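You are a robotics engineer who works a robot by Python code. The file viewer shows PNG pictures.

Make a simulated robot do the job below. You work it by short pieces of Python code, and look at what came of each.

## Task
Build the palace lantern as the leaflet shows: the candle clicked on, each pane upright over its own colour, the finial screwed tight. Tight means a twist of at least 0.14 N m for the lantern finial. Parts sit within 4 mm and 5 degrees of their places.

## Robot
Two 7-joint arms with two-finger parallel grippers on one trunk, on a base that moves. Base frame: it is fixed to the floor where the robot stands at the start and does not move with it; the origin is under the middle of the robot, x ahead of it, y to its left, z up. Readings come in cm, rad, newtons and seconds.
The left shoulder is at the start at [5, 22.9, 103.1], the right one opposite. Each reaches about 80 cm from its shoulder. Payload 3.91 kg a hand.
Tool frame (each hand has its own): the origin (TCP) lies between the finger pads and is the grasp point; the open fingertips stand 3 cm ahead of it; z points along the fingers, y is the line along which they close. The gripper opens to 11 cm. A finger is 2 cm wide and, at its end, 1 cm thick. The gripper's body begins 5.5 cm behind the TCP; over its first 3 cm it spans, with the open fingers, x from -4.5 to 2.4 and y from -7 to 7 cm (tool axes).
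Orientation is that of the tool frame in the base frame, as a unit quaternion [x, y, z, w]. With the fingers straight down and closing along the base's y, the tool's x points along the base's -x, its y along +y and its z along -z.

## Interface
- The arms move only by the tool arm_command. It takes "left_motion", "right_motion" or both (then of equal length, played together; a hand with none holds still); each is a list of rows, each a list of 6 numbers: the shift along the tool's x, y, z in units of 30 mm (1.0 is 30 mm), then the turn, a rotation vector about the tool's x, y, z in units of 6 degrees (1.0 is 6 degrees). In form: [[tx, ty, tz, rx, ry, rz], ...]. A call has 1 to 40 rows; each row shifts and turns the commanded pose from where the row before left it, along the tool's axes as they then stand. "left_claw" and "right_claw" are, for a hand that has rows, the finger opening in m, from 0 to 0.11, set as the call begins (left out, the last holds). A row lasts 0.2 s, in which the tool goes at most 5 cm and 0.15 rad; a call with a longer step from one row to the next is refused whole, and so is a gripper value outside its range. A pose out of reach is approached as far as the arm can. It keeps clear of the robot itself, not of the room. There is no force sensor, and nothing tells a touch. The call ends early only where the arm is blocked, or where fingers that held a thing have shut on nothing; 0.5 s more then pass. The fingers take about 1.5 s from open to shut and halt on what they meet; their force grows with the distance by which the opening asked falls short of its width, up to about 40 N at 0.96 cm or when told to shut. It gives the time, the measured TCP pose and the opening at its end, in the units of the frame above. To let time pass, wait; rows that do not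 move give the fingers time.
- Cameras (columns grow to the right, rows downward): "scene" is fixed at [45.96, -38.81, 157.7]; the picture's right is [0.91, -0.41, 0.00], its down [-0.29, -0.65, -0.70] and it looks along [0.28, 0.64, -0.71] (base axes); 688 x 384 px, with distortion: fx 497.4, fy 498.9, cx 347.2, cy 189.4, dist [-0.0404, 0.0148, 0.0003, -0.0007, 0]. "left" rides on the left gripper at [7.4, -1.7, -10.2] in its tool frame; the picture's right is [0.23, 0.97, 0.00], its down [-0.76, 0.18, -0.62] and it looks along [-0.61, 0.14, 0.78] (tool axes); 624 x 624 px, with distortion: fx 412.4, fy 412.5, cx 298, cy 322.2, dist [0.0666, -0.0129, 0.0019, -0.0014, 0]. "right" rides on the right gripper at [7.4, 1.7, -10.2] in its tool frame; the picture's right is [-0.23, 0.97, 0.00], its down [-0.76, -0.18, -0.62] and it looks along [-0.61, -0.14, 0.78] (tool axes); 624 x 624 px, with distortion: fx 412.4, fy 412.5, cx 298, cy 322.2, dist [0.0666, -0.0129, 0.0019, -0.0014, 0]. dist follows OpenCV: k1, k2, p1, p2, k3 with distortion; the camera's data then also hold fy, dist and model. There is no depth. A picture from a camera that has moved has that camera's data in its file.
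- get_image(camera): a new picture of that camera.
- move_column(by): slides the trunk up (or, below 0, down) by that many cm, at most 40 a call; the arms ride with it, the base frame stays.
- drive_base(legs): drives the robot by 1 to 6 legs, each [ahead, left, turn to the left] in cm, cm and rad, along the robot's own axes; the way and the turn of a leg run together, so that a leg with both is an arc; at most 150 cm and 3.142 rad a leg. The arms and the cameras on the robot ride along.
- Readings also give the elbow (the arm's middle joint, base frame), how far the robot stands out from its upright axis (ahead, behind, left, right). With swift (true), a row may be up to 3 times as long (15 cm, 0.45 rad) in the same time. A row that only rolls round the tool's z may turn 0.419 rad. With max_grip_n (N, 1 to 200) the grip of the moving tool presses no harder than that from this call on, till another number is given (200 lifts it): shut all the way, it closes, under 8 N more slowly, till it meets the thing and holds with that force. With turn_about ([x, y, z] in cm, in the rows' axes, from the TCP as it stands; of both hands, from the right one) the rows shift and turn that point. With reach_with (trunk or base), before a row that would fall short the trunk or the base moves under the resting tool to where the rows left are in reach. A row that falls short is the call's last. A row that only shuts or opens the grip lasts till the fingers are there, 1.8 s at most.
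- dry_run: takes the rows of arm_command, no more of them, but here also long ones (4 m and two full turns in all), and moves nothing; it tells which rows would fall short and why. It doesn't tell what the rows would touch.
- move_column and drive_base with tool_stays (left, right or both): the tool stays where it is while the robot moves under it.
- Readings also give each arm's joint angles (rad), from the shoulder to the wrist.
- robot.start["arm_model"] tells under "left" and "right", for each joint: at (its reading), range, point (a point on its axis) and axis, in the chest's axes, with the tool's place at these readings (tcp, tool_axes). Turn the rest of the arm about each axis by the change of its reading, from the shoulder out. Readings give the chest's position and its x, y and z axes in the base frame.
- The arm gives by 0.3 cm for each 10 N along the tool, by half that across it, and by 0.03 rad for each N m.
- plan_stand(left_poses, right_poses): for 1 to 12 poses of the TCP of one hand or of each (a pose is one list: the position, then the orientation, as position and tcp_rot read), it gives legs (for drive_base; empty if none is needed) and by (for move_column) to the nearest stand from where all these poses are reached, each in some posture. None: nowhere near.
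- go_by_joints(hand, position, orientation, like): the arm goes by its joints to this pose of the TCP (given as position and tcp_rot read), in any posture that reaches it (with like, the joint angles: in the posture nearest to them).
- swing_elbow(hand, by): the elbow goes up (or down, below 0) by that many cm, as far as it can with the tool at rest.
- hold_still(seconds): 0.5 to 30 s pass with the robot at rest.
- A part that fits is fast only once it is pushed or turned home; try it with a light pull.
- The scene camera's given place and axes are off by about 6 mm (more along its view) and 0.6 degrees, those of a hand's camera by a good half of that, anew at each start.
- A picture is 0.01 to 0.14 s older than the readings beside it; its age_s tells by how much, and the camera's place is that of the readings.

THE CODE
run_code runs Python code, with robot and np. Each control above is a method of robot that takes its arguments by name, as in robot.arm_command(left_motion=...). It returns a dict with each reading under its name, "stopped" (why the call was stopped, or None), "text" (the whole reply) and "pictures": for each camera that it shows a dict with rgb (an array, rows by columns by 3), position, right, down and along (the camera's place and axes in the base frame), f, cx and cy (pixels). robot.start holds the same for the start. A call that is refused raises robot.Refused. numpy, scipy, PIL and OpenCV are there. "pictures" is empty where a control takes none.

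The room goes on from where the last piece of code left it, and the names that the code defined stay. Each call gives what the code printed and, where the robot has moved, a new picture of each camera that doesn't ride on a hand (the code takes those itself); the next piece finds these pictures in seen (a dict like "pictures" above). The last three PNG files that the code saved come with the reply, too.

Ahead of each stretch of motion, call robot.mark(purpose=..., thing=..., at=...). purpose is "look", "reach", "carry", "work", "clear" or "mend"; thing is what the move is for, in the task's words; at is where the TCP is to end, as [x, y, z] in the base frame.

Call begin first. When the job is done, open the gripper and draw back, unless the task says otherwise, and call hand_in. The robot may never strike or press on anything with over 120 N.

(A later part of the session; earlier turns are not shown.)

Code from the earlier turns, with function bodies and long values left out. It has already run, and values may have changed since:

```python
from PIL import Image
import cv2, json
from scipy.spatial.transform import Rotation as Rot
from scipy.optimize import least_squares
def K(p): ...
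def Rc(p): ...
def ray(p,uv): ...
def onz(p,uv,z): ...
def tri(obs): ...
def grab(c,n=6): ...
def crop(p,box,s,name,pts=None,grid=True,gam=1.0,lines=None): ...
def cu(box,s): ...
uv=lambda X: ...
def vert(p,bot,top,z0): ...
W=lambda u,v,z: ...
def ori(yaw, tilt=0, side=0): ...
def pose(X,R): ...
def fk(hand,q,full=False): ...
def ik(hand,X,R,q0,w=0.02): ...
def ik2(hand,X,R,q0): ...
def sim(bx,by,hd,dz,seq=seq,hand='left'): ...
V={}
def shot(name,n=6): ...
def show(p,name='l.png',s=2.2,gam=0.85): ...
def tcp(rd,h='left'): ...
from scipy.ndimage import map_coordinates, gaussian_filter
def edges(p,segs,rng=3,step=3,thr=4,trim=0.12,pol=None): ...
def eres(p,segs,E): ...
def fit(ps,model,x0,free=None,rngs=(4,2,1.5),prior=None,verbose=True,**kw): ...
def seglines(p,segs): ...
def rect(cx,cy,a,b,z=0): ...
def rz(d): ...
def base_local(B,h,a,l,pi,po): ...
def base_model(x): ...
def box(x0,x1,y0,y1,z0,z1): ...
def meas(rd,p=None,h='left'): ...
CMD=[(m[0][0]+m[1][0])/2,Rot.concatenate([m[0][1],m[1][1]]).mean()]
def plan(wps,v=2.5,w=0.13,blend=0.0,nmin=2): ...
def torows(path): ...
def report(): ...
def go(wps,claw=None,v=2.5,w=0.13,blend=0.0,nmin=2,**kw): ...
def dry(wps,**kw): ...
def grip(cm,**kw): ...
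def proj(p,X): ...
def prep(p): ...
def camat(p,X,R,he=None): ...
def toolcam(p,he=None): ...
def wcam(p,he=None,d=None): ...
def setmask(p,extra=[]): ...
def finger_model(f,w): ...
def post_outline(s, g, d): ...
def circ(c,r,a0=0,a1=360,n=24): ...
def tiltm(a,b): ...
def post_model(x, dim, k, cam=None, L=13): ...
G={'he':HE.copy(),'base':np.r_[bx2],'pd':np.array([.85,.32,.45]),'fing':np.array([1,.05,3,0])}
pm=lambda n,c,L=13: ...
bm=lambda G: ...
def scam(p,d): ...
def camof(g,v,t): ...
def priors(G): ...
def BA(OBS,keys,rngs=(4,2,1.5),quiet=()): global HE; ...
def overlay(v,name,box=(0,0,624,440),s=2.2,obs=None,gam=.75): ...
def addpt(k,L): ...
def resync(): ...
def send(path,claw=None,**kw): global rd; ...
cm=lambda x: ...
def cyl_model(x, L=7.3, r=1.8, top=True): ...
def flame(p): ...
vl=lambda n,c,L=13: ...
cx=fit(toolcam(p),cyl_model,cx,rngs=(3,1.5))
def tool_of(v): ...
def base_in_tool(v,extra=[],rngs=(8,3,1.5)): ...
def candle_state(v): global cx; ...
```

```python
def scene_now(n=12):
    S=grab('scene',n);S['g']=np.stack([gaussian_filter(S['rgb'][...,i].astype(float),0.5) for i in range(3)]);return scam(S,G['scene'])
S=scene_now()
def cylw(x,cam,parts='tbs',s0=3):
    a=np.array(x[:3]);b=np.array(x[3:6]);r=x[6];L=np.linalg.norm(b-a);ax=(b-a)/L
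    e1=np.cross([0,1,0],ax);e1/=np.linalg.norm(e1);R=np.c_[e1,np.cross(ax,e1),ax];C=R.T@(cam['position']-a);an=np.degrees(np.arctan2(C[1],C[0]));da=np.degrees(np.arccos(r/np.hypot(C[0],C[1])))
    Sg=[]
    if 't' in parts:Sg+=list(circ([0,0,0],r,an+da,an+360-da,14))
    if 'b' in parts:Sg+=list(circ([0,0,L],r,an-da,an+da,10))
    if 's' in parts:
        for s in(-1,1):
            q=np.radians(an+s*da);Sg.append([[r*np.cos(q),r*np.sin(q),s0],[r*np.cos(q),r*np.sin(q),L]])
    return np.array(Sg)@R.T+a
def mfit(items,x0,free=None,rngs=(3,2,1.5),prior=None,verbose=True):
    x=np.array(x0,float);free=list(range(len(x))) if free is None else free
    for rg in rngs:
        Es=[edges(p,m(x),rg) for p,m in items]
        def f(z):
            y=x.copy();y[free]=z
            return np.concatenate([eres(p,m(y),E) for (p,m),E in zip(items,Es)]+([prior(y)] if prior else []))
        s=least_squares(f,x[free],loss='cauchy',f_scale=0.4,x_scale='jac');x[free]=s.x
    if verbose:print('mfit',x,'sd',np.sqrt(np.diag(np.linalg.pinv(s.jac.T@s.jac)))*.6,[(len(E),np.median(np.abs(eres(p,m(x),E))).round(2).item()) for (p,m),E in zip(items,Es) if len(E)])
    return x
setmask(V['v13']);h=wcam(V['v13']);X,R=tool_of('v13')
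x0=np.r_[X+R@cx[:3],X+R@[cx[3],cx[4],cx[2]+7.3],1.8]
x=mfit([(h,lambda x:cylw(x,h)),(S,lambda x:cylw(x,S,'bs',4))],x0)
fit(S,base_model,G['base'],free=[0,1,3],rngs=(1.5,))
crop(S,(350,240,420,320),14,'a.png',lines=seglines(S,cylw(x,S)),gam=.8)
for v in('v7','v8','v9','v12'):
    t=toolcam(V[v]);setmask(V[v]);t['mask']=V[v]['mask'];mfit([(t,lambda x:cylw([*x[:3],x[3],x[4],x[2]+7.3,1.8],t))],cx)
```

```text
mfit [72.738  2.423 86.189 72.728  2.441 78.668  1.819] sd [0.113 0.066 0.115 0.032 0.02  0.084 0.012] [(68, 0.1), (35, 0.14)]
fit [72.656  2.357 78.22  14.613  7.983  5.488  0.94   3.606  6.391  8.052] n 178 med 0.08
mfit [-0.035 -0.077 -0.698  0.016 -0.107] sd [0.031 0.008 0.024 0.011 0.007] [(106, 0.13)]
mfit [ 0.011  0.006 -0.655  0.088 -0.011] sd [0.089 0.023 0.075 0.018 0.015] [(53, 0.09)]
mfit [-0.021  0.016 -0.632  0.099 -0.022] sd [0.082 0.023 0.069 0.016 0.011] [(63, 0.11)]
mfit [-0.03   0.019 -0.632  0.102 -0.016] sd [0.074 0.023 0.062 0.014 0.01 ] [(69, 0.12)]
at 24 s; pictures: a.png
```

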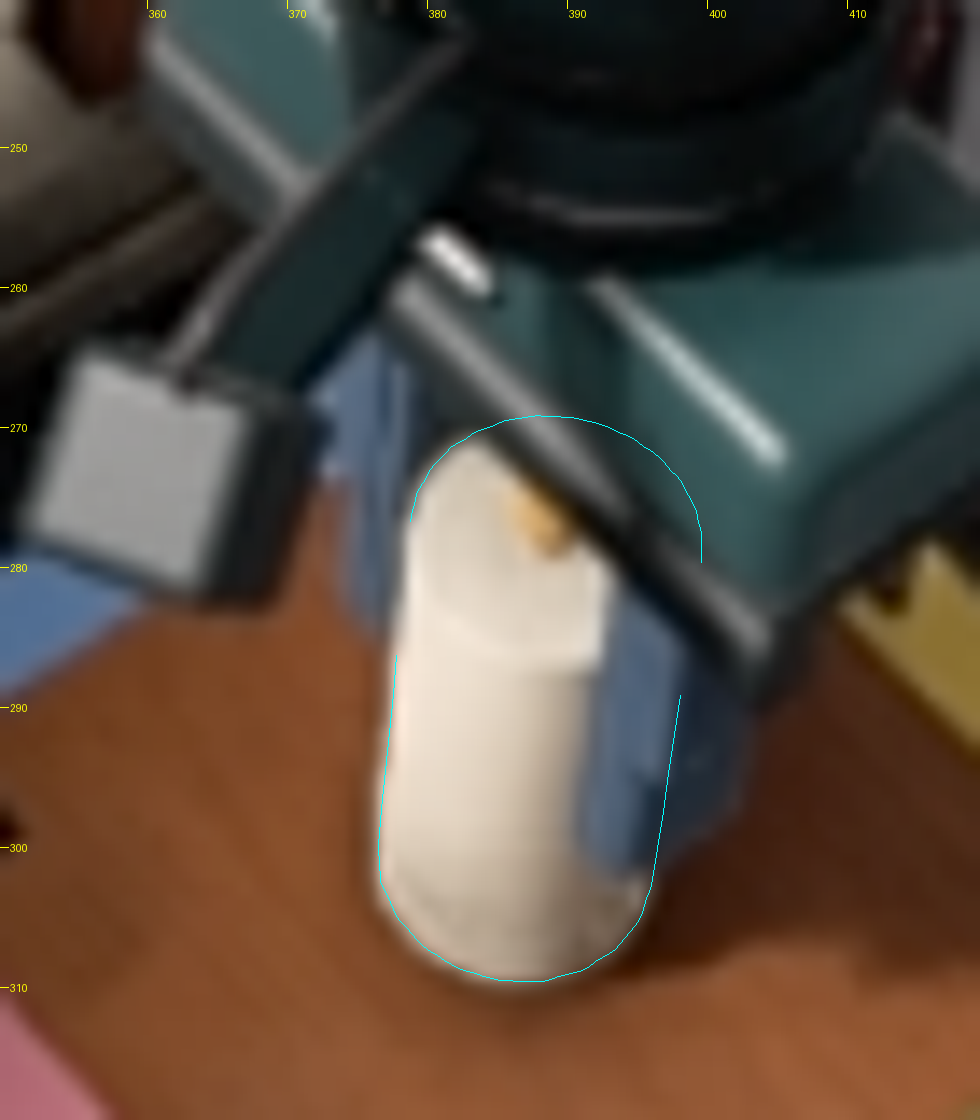

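```python
robot.mark(purpose='work',thing='candle',at=[72.6,2.4,85.0])
go([([72.55,2.37,87.0],None)],v=0.8)
candle_state('v14')
go([([72.54,2.37,85.2],None),([72.52,2.37,83.9],None)],v=0.5)
candle_state('v15')
```

```text
t 24.9 stop None cmd [72.55  2.37 87.  ] w 3.45 q [-0.504, 2.236, 0.251, 1.943, 2.035, -1.08, 1.293] chest z 103.2
   dev cm [ 0.12 -0.09 -0.07] [0.15 0.01 0.03] [ 0.13 -0.01 -0.04]  mrad [2.  0.3 1.8] [5.  1.8 1.7] [ 2.  -0.3  1.7]
fit [-0.062  0.026 -0.605  0.105 -0.02 ] n 131 med 0.15
base seen at [72.635  2.401 78.214 14.69 ] diff [-0.022  0.047 -0.006  0.003]
bottom rel base [-0.05  -0.079  2.072] top [ 0.106 -0.016  9.372] (np.int64(378), np.float64(308.8968253968254), np.int64(1008))
t 26.7 stop None cmd [72.52  2.37 83.9 ] w 3.45 q [-0.562, 2.234, 0.248, 1.941, 2.004, -1.028, 1.306] chest z 103.23
   dev cm [0.17 0.03 1.2 ] [ 0.26 -0.1   1.14] [ 0.18 -0.07  1.07]  mrad [ 0.3 -2.   1.8] [ 0.4 -0.2  1. ] [ 0.  -0.4  3.7]
fit [-0.063  0.034 -0.604  0.104 -0.02 ] n 132 med 0.18
base seen at [72.671  2.289 78.265 14.753] diff [ 0.014 -0.065  0.045  0.065]
bottom rel base [-0.032 -0.017  0.078] top [0.109 0.075 7.378] (np.int64(378), np.float64(308.845249755142), np.int64(1021))
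at 27 s; pictures: scene, l.png
```

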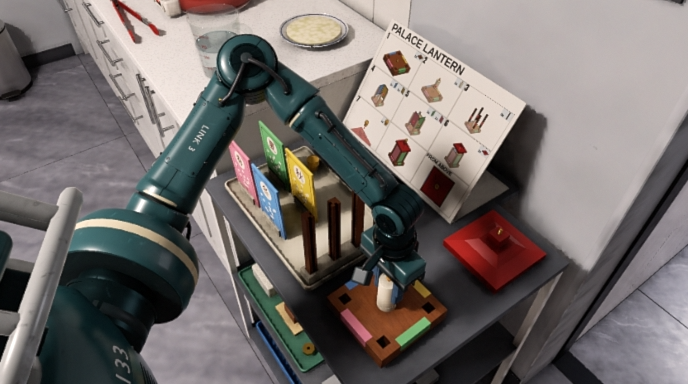

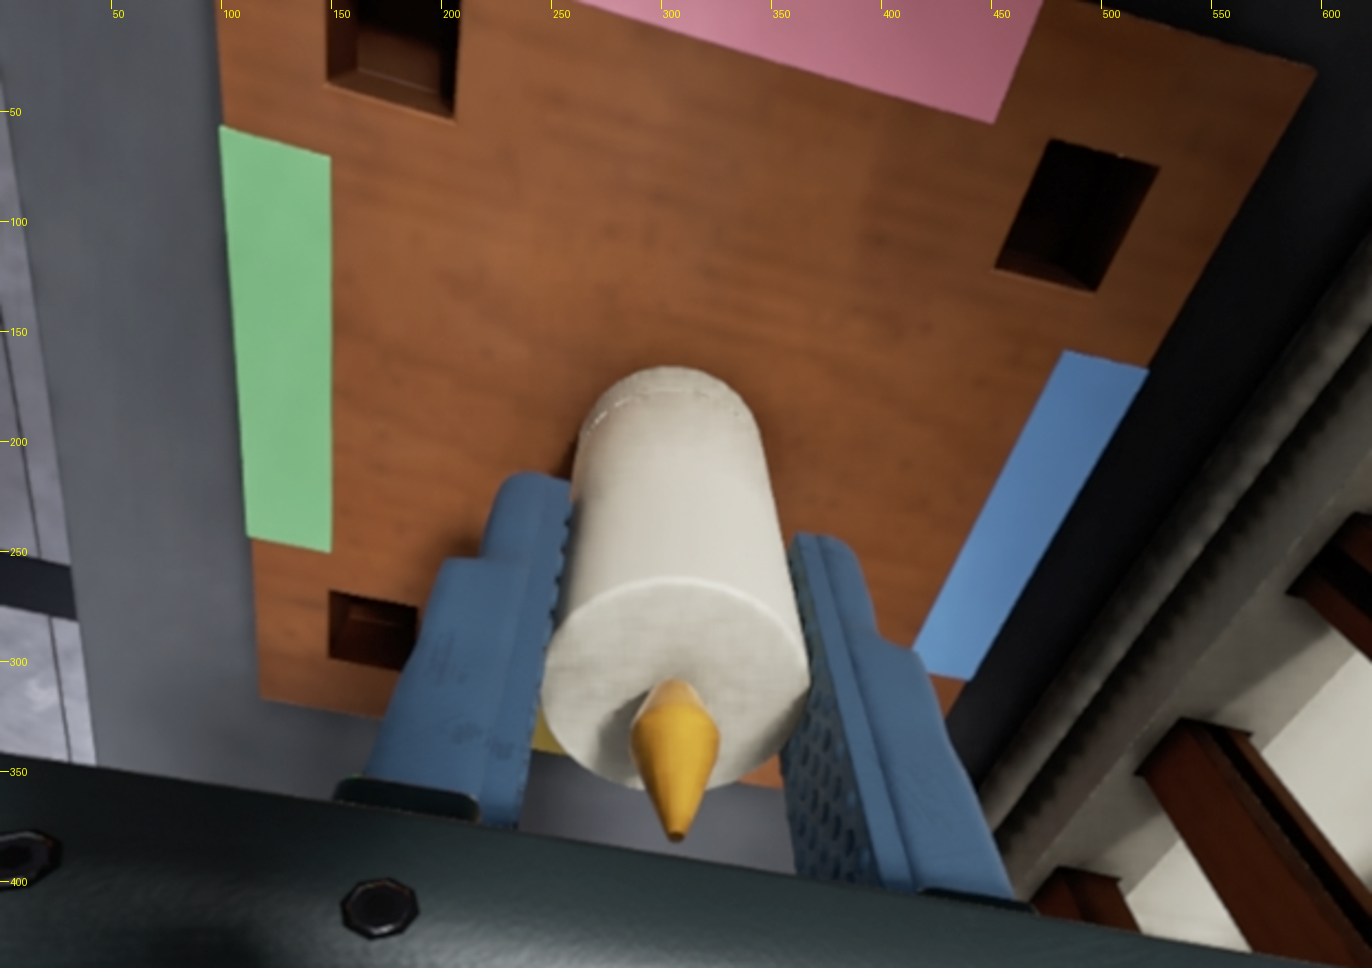

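```python
go([([72.56,2.39,85.13],None)],v=0.35)
candle_state('v16')
```

```text
t 28.1 stop None cmd [72.56  2.39 85.13] w 3.45 q [-0.552, 2.232, 0.244, 1.948, 2.002, -1.031, 1.309] chest z 103.21
   dev cm [ 0.13  0.01 -0.03] [ 0.22 -0.12 -0.09] [ 0.13 -0.01 -0.14]  mrad [0.  0.  1.8] [0.2 0.4 1.1] [0.6 0.4 3. ]
fit [-0.07   0.031 -0.598  0.106 -0.021] n 129 med 0.17
base seen at [72.662  2.308 78.27  14.729] diff [ 0.005 -0.045  0.05   0.042]
bottom rel base [-0.032 -0.017  0.071] top [0.127 0.076 7.371] (np.int64(378), np.float64(308.84872298624754), np.int64(1018))
at 28 s; pictures: scene, l.png
```

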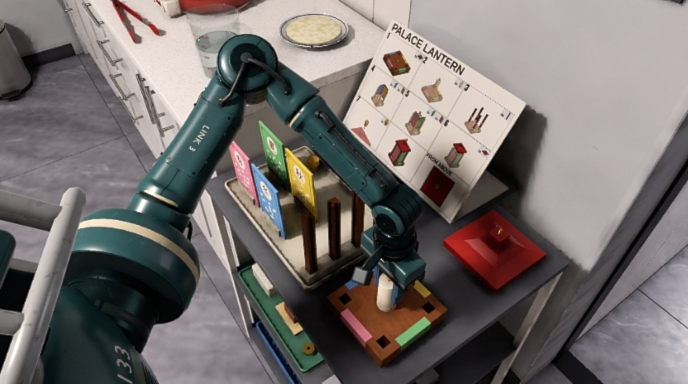

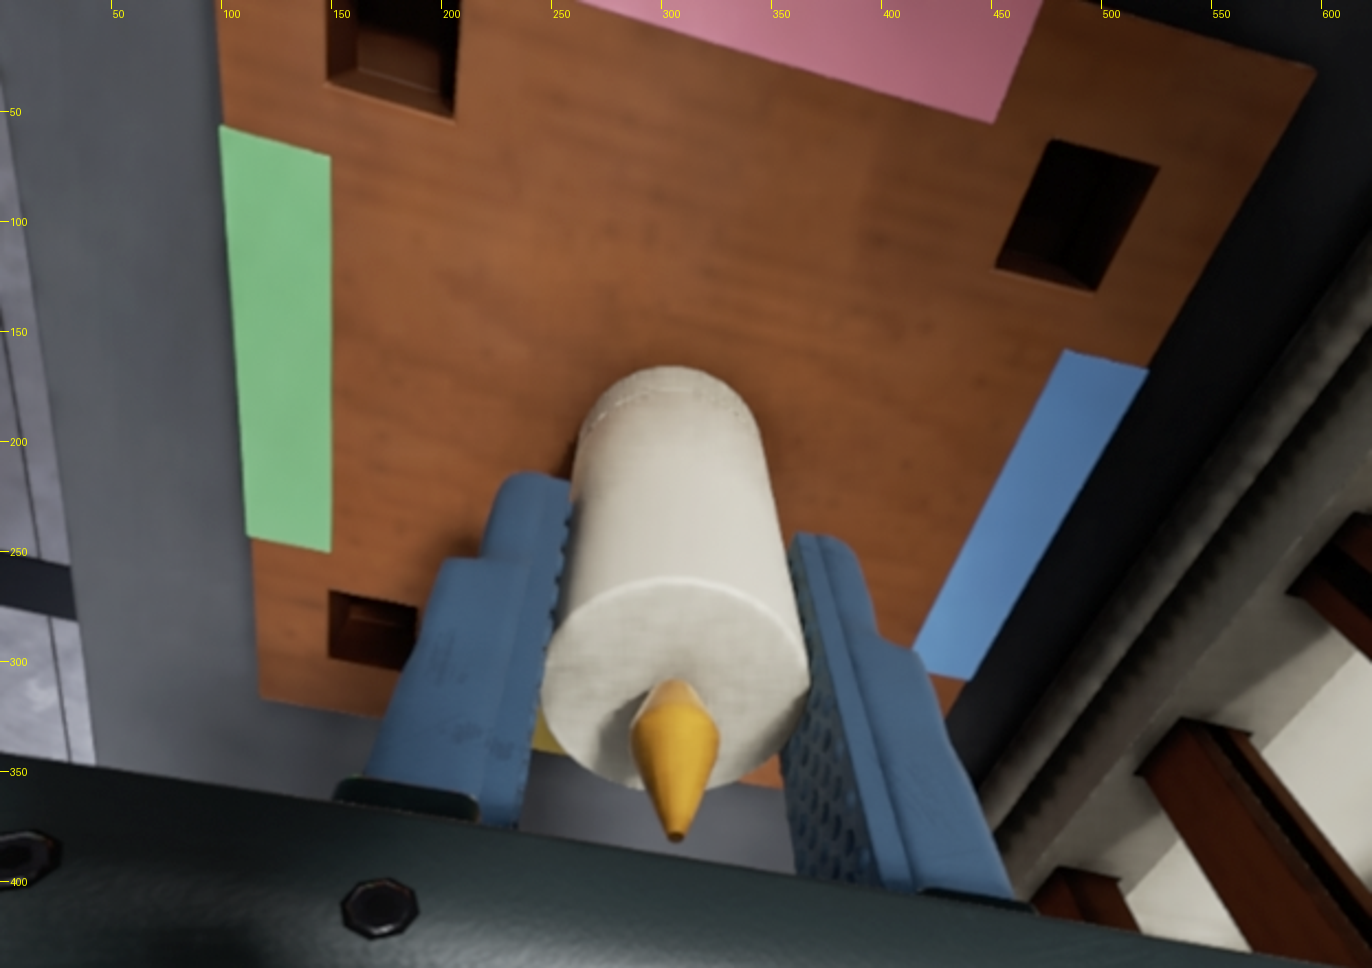

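```python
go([([72.56,2.39,85.22],None)],v=0.35,nmin=1)
candle_state('v17')
```

```text
t 28.5 stop None cmd [72.56  2.39 85.22] w 3.45 q [-0.552, 2.232, 0.244, 1.948, 2.002, -1.031, 1.309] chest z 103.22
   dev cm [ 0.13  0.02 -0.12] [ 0.22 -0.11 -0.18] [ 0.15 -0.   -0.23]  mrad [0.  0.  1.8] [-0.   0.6  1.2] [0.7 0.6 3.2]
fit [-0.065  0.032 -0.604  0.108 -0.022] n 130 med 0.17
base seen at [72.665  2.317 78.268 14.731] diff [ 0.007 -0.037  0.049  0.044]
bottom rel base [-0.033 -0.019  0.077] top [0.123 0.076 7.377] (np.int64(378), np.float64(308.9560878243513), np.int64(1002))
at 29 s; pictures: scene, l.png
```

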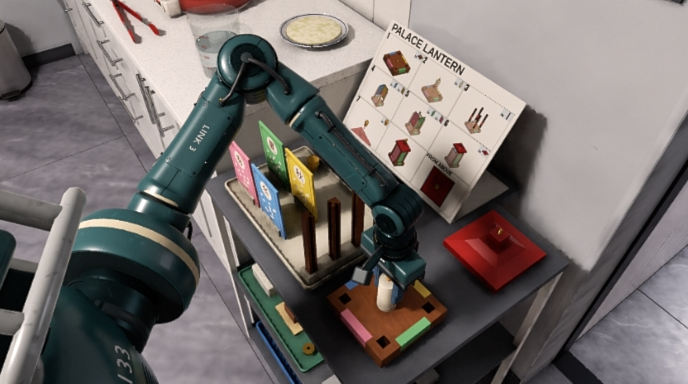

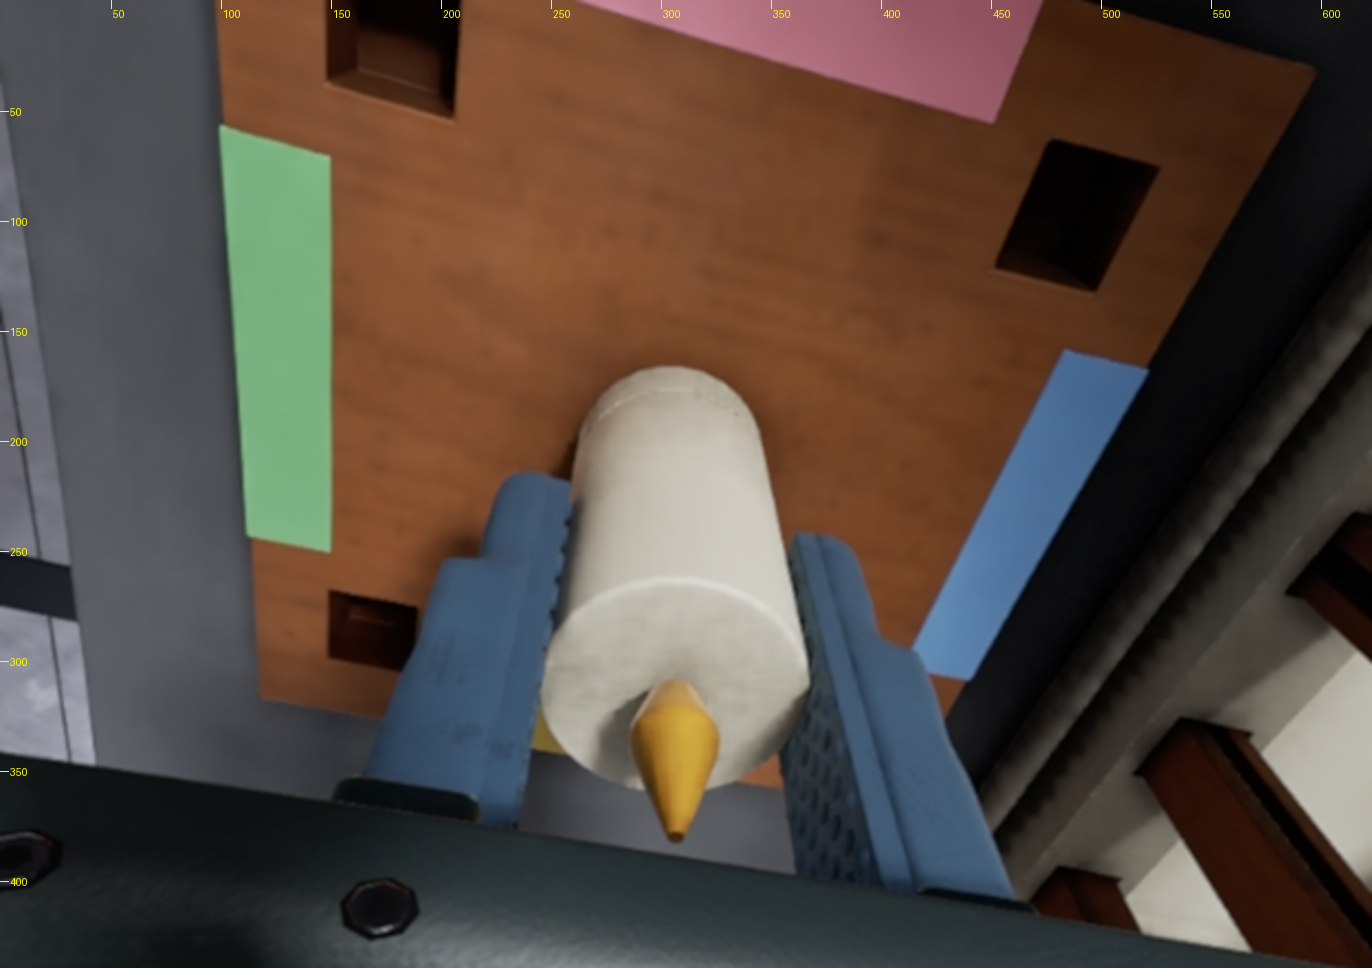

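```python
CMD[0]=CMD[0]+[0.14,-0.03,0];CMD[1]=Rot.from_rotvec([.002,.001,.002])*CMD[1]
robot.mark(purpose='clear',thing='candle',at=[72.7,2.35,91.0])
send([(CMD[0]+[0,0,-.15],CMD[1])]*3,claw=5)
P1=G['p1']
robot.mark(purpose='reach',thing='first post',at=[62.67,15.3,92.9])
go([([72.7,2.35,91.5],None),([67,9,99.5],None),([P1[0],P1[1],99.5],ori(12.8)),([P1[0],P1[1],92.9],None)],v=3,blend=1)
p=shot('v18');show(p);setmask(p)
x=fit(wcam(p),lambda x:post_model(x,G['pd'],3,[(-1,1),(-1,-1)]),P1,rngs=(8,3,1.5));print(p['T'][0])
```

```text
t 29.2 stop None cmd [72.7   2.36 85.07] w 4.93 q [-0.548, 2.231, 0.244, 1.95, 2.002, -1.033, 1.309] chest z 103.23
   dev cm [-0.21  0.01 -0.07] [-0.1  -0.07  0.01] [-0.05  0.02  0.06]  mrad [-2.  -1.  -0.2] [-2.7  0.5  0.4] [-2.  -1.6  0.1]
t 32.3 stop None cmd [62.67 15.3  92.9 ] w 4.93 q [0.707, 2.112, -0.632, 2.286, 1.974, -1.417, 1.093] chest z 103.25
   dev cm [-0.08  0.07 -0.09] [-0.07  0.01 -0.07] [-0.    0.08 -0.01]  mrad [ 0.  0. -1.] [ 1.1  3.1 -0.1] [-1.8 -0.3 -0.5]
fit [62.715 15.284 93.661 12.922 -0.007  0.016] n 160 med 0.12
[62.619 15.351 92.843]
at 32 s; pictures: scene, l.png
```

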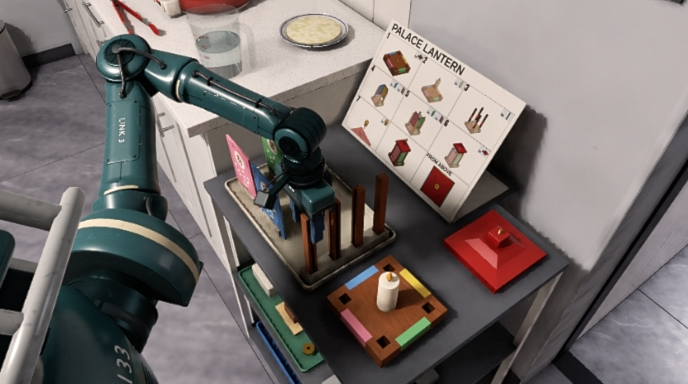

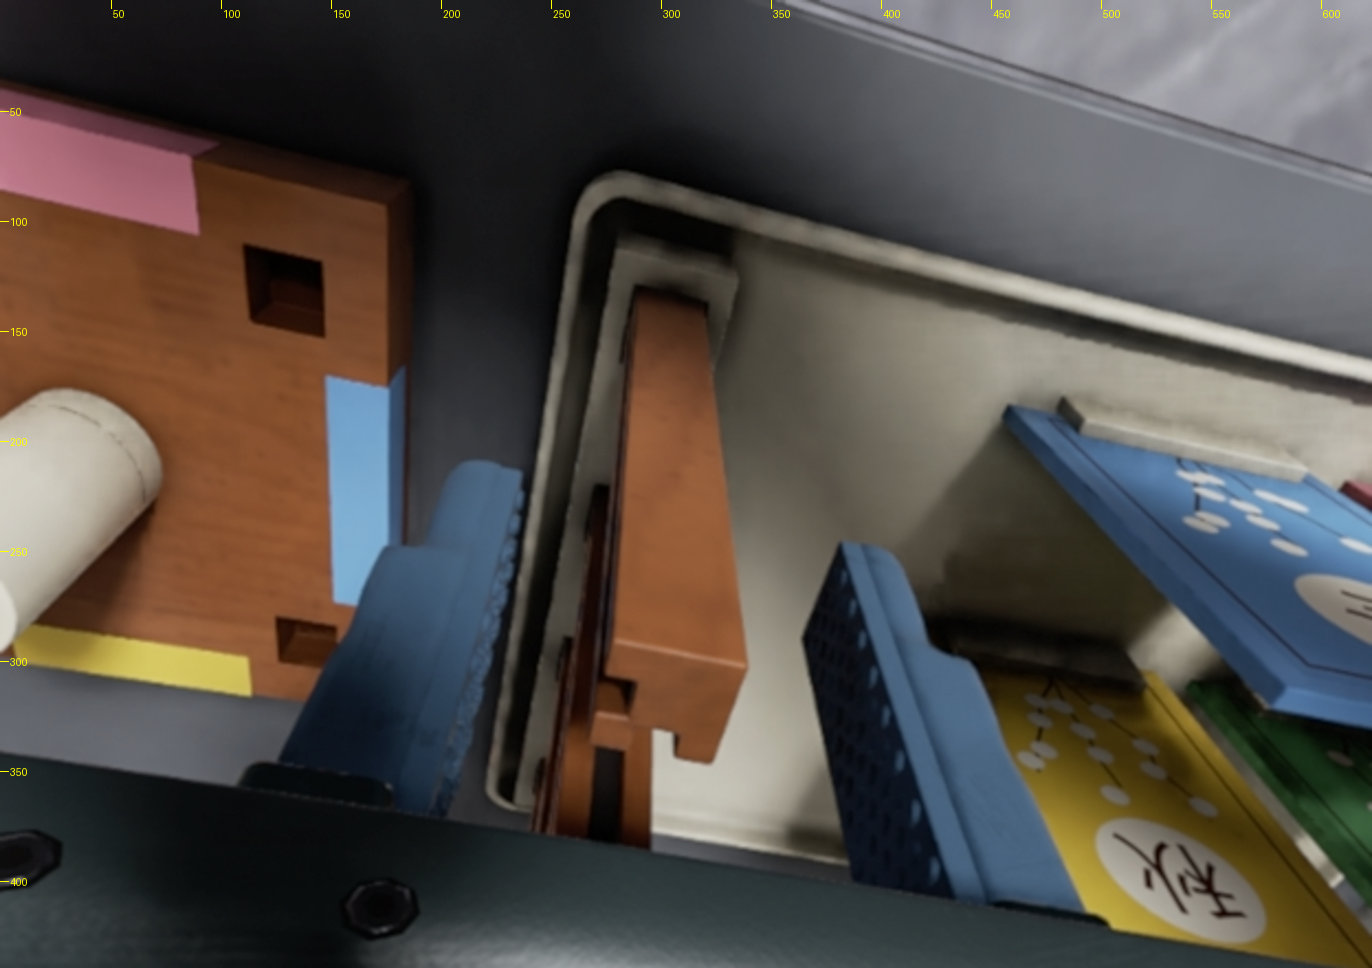

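```python
def hole(su,sv,b=None):
    b=G['base'] if b is None else b;return b[:3]+rz(b[3])@[su*5.49,sv*5.49,0]
grip(0)
p=shot('v19')
H=hole(-1,1)
robot.mark(purpose='carry',thing='first post',at=[float(H[0]),float(H[1]),93.3])
go([([P1[0],P1[1],98.2],None),([H[0],H[1],98.0],ori(14.7)),([H[0],H[1],96.7],None)],v=1.8,blend=.7)
p=shot('v20');show(p);S=scene_now();crop(S,(310,220,380,320),10,'a.png',gam=.7)
```

```text
t 33.2 stop None cmd [62.67 15.3  92.9 ] w 1.73 q [0.705, 2.11, -0.63, 2.286, 1.972, -1.417, 1.094] chest z 103.25
   dev cm [-0.04  0.05 -0.12] [-0.02 -0.01 -0.1 ] [ 0.04  0.04 -0.03]  mrad [ 0.  0. -1.] [ 1.4  2.9 -0.1] [-1.1 -1.1 -1.9]
t 35.8 stop None cmd [65.95  6.27 96.7 ] w 1.73 q [0.051, 2.063, 0.129, 2.142, 2.084, -1.449, 1.342] chest z 103.25
   dev cm [-0.07  0.07 -0.08] [-0.09  0.1  -0.05] [-0.04  0.09 -0.05]  mrad [-6.  -0.8 -1.9] [-5.7  0.8 -0.4] [-4.9  0.1 -1.8]
at 36 s; pictures: scene, l.png, a.png
```

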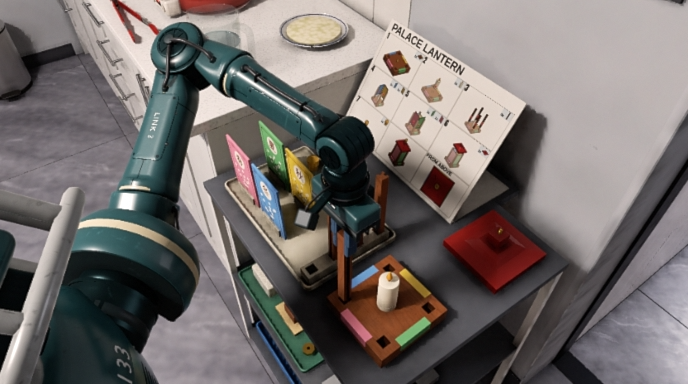

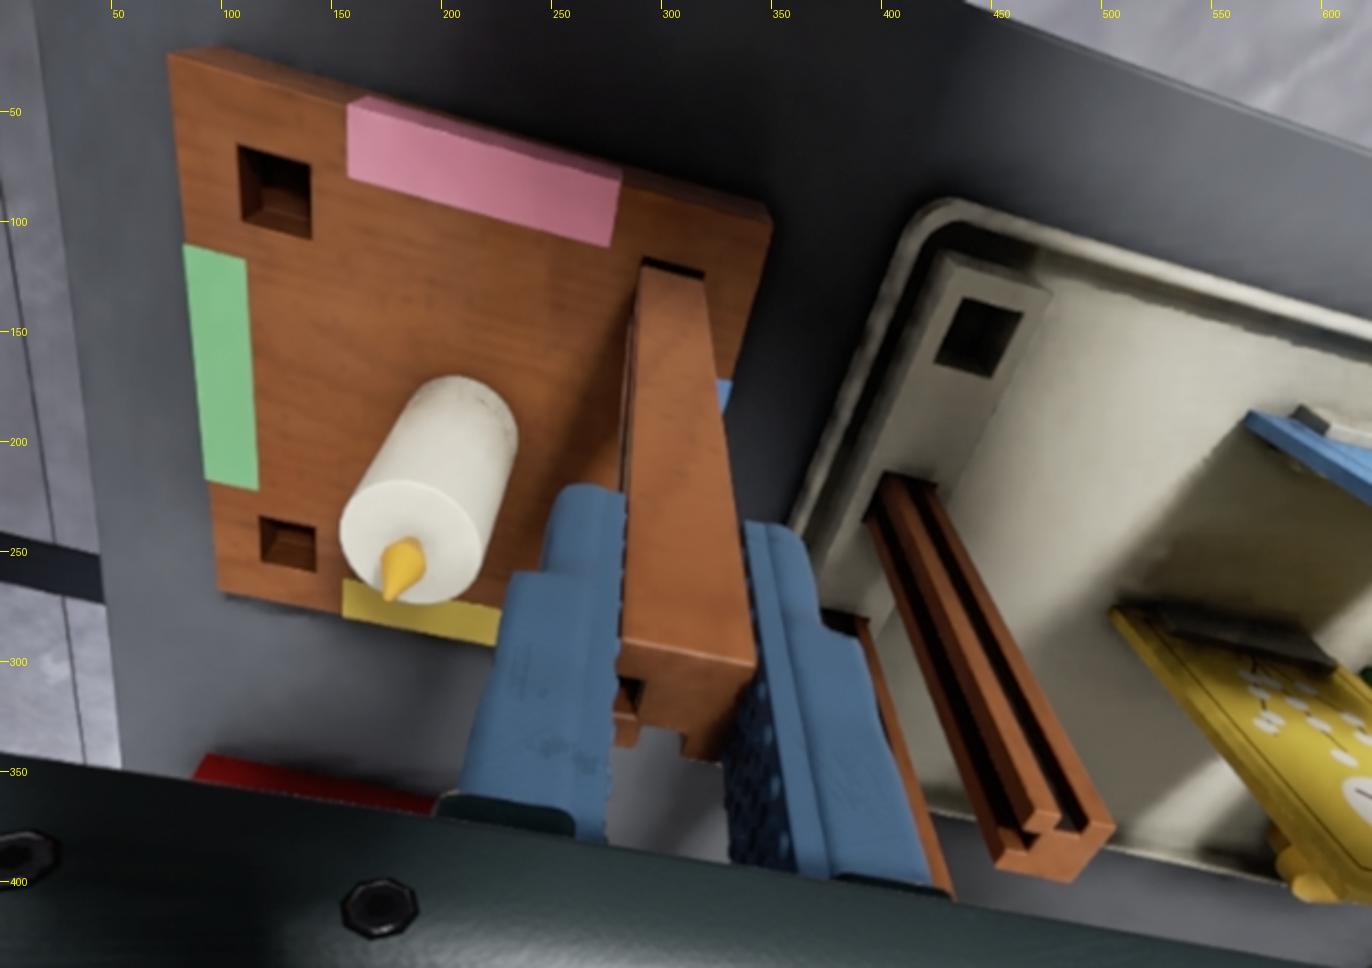

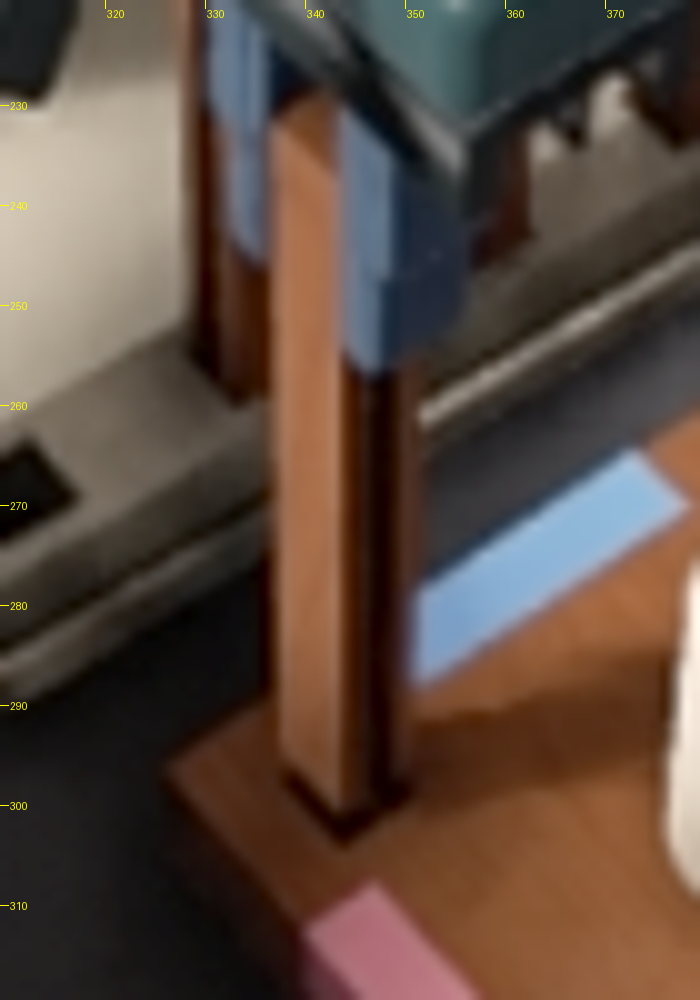

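```python
def post_segs(x,k,L,top=True,vert=(),bot=(),z0=3.9,dim=None):
    dim=G['pd'] if dim is None else dim
    s=dim[0];S=[]
    if top:S+=list(post_outline(*dim)@rz(90*k).T)
    for a,b in vert:S.append(np.array([[a*s,b*s,-z0],[a*s,b*s,-L]]))
    for (a,b),(c,d) in bot:S.append(np.array([[a*s,b*s,-L],[c*s,d*s,-L]]))
    return np.array(S)@(tiltm(x[4],x[5])@rz(x[3])).T+x[:3]
def foot(x,L): return x[:3]+tiltm(x[4],x[5])@[0,0,-L]
def addmask(p,cam,boxes):
    m=p['mask'].astype(np.uint8);n=np.zeros_like(m)
    for b in boxes:
        b=np.reshape(b,(-1,3));c=(b-cam['position'])@cam['M'].T;b=b[c[:,2]>1]
        if len(b)>2:cv2.fillConvexPoly(n,cv2.convexHull(np.clip(proj(cam,b),-3000,3000).astype(np.int32)),1)
    p['mask']=(m|cv2.dilate(n,np.ones((9,9),np.uint8)))>0
def candle_hull():
    b=G['base'];return np.r_[circ(b[:3],1.85),circ(b[:3]+[0,0,7.5],1.85),circ(b[:3]+[0,0,10],.3)]
def locate(v,extra=[],wextra=[],rngs=(6,3,1.5)):
    # pose of the hand from the base in the picture
    p=V[v];p.pop('d',None);setmask(p,extra);addmask(p,wcam(p),[candle_hull()]+wextra);d=np.zeros(6);Sg=base_model(G['base'])
    for rg in rngs:
        E=edges(wcam(p,d=d),Sg,rg)
        d=least_squares(lambda d:np.r_[eres(wcam(p,d=d),Sg,E),d[:3]/.15,d[3:]/.004],d,loss='cauchy',f_scale=.4,x_scale=[1,1,1,.03,.03,.03]).x
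    p['d']=d;print('locate',v,d[:3],(d[3:]*1e3).round(1),len(E),np.median(np.abs(eres(wcam(p),Sg,E))).round(2));p['bmask']=p['mask'];setmask(p)
PB=[box(-1.1,1.1,-1.1,1.1,-1,17.5)]
locate('v20',PB);h=wcam(V['v20']);X,R=tool_of('v20')
hs=lambda x:post_segs(x,3,x[6],True,[(-1,1),(-1,-1)],[((-1,-1),(-1,1))],dim=[x[7],.3,.42]);ss=lambda x:post_segs(x,3,x[6],False,[(-1,1),(-1,-1),(1,-1)],[((-1,-1),(-1,1))],z0=5,dim=[x[7],.3,.42])
x=mfit([(h,hs),(S,ss)],[*(X+[.1,0,.83]),14.6,-.005,0,18,.872],rngs=(3,2,1.5))
print(foot(x,x[6])-H,'tcp',X)
crop(h,(260,90,350,170),12,'a.png',gam=.6,lines=seglines(h,np.r_[hs(x),base_model(G['base'])]))
crop(h,(260,90,350,170),12,'c.png',gam=.6)
crop(S,(320,250,370,320),14,'b.png',gam=.6,lines=seglines(S,np.r_[ss(x),base_model(G['base'])]))
```

```text
locate v20 [ 0.034  0.139 -0.074] [-6.7 -0.2  0.8] 418 0.11
mfit [66.008  6.581 97.298 15.398 -0.021  0.008 17.876  0.881] sd [0.083 0.049 0.136 0.809 0.005 0.006 0.328 0.008] [(91, 0.13), (37, 0.11)]
[-0.083 -0.058  1.207] tcp [65.919  6.496 96.571]
at 36 s; pictures: a.png, c.png, b.png
```

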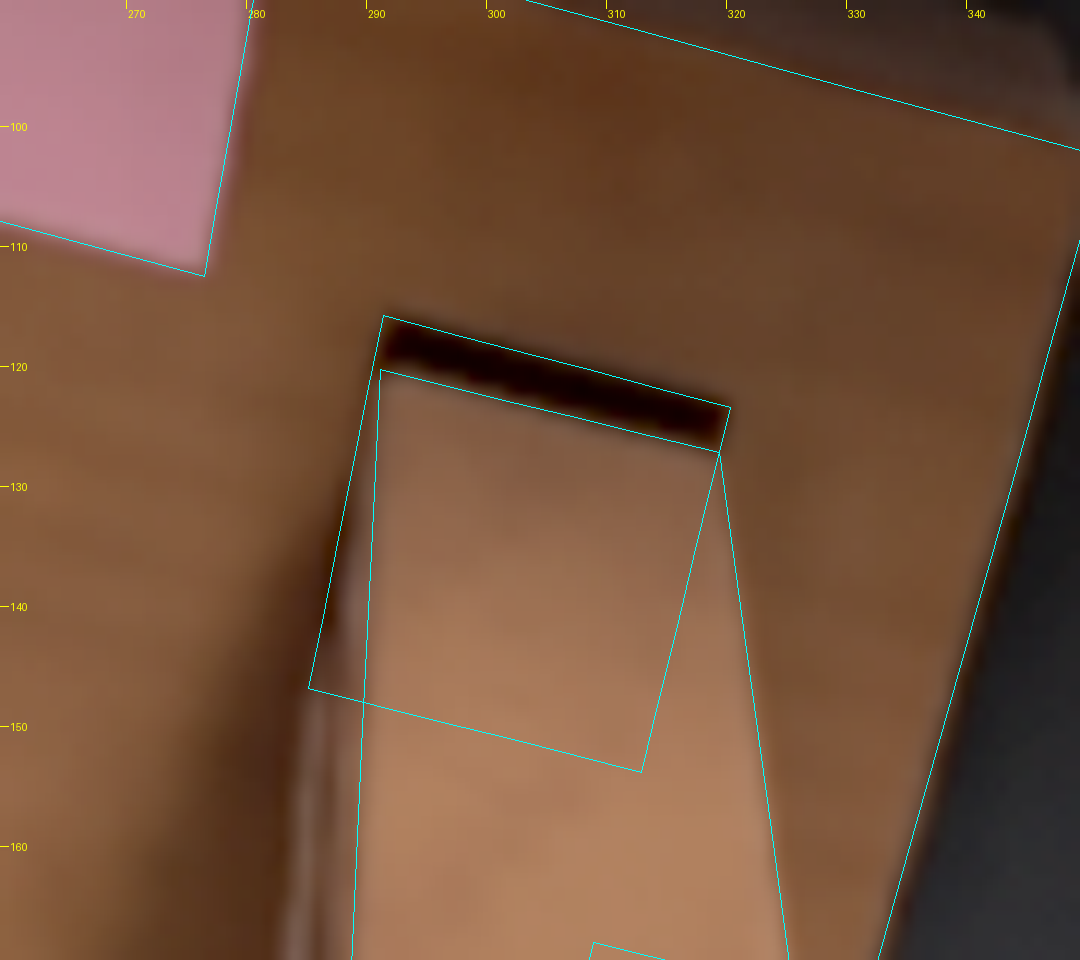

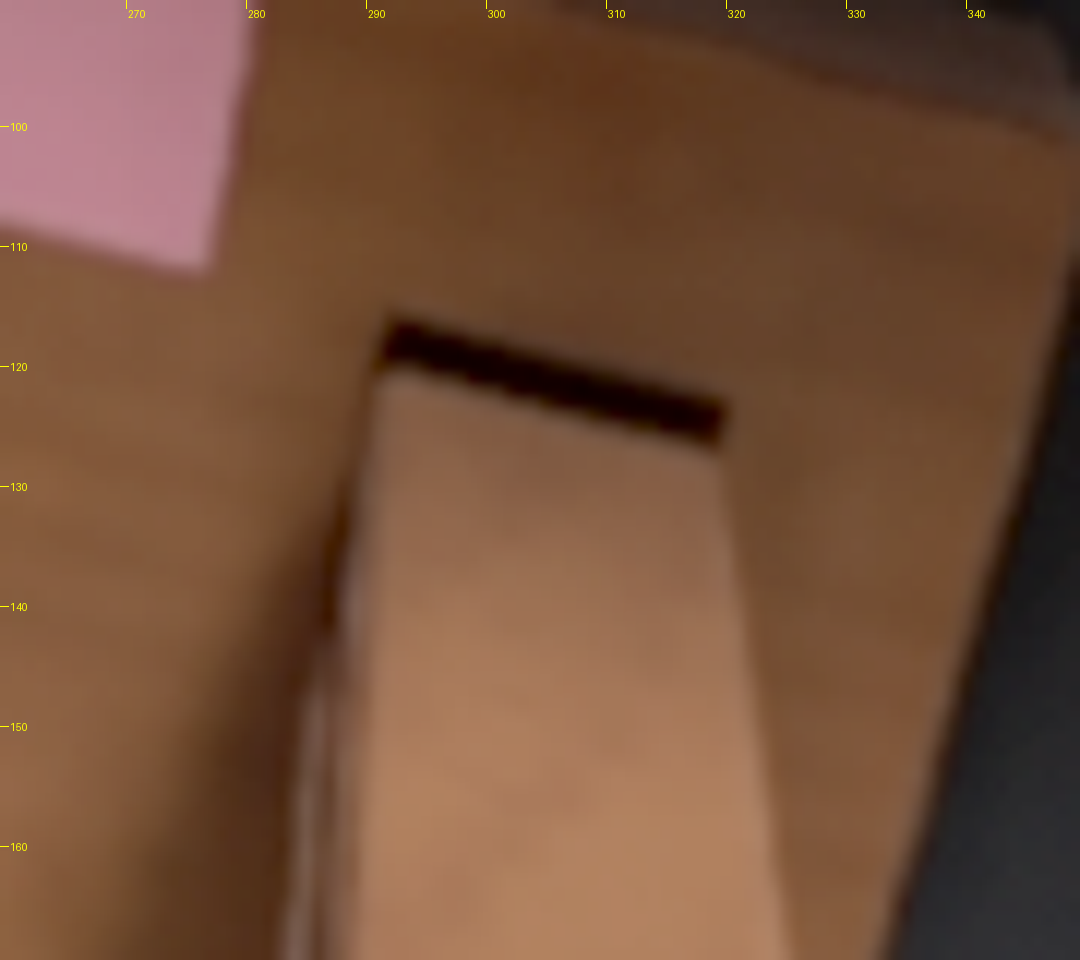

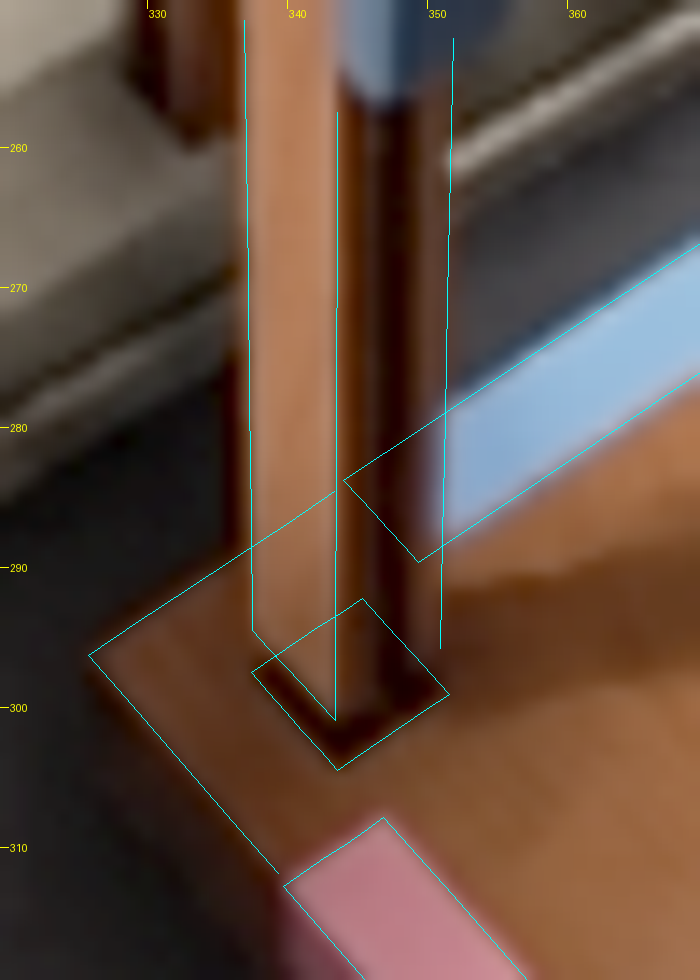

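```python
def corrected(Fnow,Fdes,rv):
    D=Rot.from_rotvec(rv);return (np.array(Fdes)+D.apply(CMD[0]-Fnow),D*CMD[1])
PL=17.95;PD=[.882,.3,.42]
def post_state(v,k,H,x0=None,sv=[(-1,1),(-1,-1),(1,-1)],inside=False,wextra=[],new=True):
    global S,PT
    p=shot(v) if new else V[v];S=scene_now(8);locate(v,PB,wextra);h=wcam(p);X,R=tool_of(v)
    if x0 is None:
        t=X+R@PT[0];f=X+R@PT[1];ax=(t-f)/np.linalg.norm(t-f);yw=np.degrees(np.arctan2(-R[1,0],-R[0,0]));x0=[*t,yw,-ax[1],ax[0]]
    Lv=min(PL,x0[2]-H[2]);bt=[] if inside else [((-1,-1),(-1,1))]
    hs=lambda x:post_segs(x,k,Lv,True,[(-1,1),(-1,-1)],bt,dim=PD);ss=lambda x:post_segs(x,k,Lv,False,sv,bt,z0=6,dim=PD)
    x=mfit([(h,hs)]+([(S,ss)] if sv else []),x0,rngs=(3,2,1.5),prior=lambda y:np.array([(y[3]-x0[3])/1.,(y[2]-x0[2])/.2]))
    print('foot-hole',foot(x,PL)-H,'uv',rz(-14.7)@(foot(x,PL)-H),'in tool',R.T@(x[:3]-X),R.T@(foot(x,PL)-X));PT=(R.T@(x[:3]-X),R.T@(foot(x,PL)-X))
    c=proj(h,H)[0].round();crop(h,(c[0]-40,c[1]-45,c[0]+40,c[1]+35),8,'a.png',gam=.6,lines=seglines(h,hs(x)));a=np.array(Image.open('a.png'))
    c=proj(S,H)[0].round();crop(S,(c[0]-20,c[1]-26,c[0]+20,c[1]+14),16,'a.png',gam=.6,lines=seglines(S,ss(x)) if sv else None);Image.fromarray(np.hstack([a,np.array(Image.open('a.png'))])).save('a.png')
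    return x
PT=(R.T@(x[:3]-X),R.T@(foot(x,x[6])-X))
go([corrected(foot(x,x[6]),H+[0,0,.3],[.018,-.006,0])],v=.5)
x=post_state('v21',3,H)
```

```text
t 36.5 stop None cmd [65.93  6.02 95.79] w 1.73 q [0.017, 2.075, 0.133, 2.157, 2.061, -1.421, 1.361] chest z 103.25
   dev cm [ 0.03  0.19 -0.  ] [ 0.01  0.11 -0.06] [ 0.02  0.13 -0.05]  mrad [-3.1 -0.2  2.1] [-5.1  0.5 -0.3] [-5.9 -1.8 -0.7]
locate v21 [-0.028  0.048 -0.065] [-4.4 -0.5  0.1] 425 0.12
mfit [66.039  6.294 96.361 15.918  0.001  0.001] sd [0.042 0.024 0.069 0.665 0.001 0.002] [(91, 0.17), (34, 0.26)]
foot-hole [0.068 0.045 0.191] uv [0.078 0.026 0.191] in tool [-0.138  0.062 -0.671] [ 0.03  -0.032 17.278]
at 37 s; pictures: scene, a.png
```

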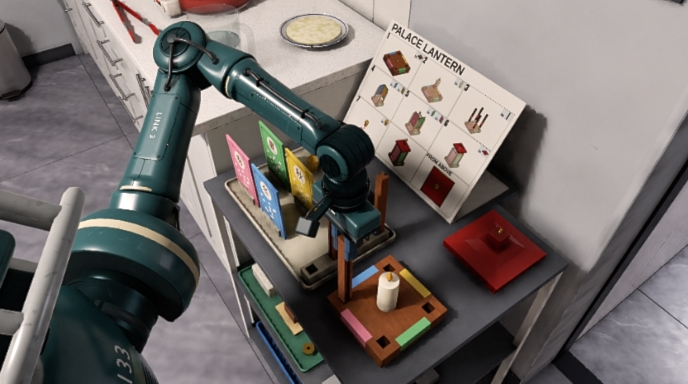

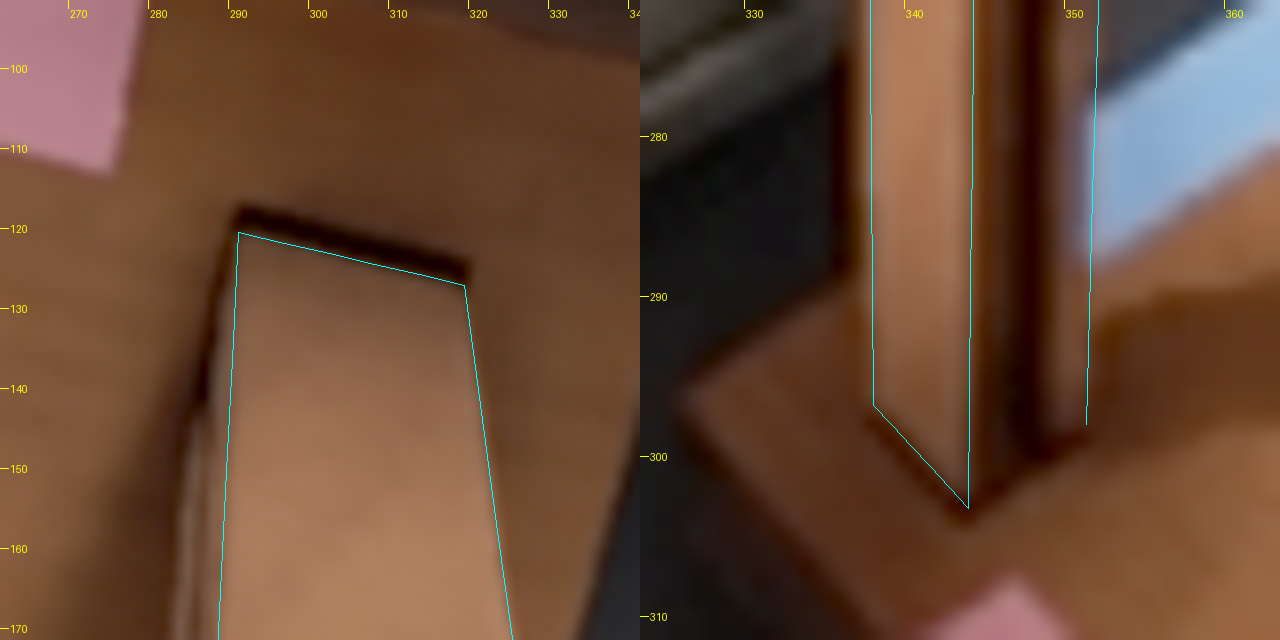

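```python
c=CMD[0]+[-.055,-.04,0]
go([(c+[0,0,-.12],None),(c+[0,0,-.85],None)],v=.25)
x=post_state('v22',3,H,inside=True)
```

```text
t 37.8 stop None cmd [65.88  5.98 94.94] w 1.73 q [0.003, 2.068, 0.124, 2.169, 2.042, -1.401, 1.37] chest z 103.24
   dev cm [ 0.    0.09 -0.07] [-0.06  0.09 -0.08] [ 0.04  0.11 -0.07]  mrad [-3.1 -0.1  0.1] [-7.   0.4 -1.8] [-6.4 -1.1 -1.2]
locate v22 [ 0.011  0.064 -0.03 ] [-3.3 -0.5  0.8] 426 0.11
mfit [66.04   6.252 95.429 15.119 -0.004  0.009] sd [0.043 0.022 0.065 0.901 0.004 0.006] [(86, 0.16), (29, 0.25)]
foot-hole [-0.069 -0.093 -0.74 ] uv [-0.09  -0.072 -0.74 ] in tool [-0.194  0.072 -0.591] [ 0.13  -0.084 17.356]
at 38 s; pictures: scene, a.png
```

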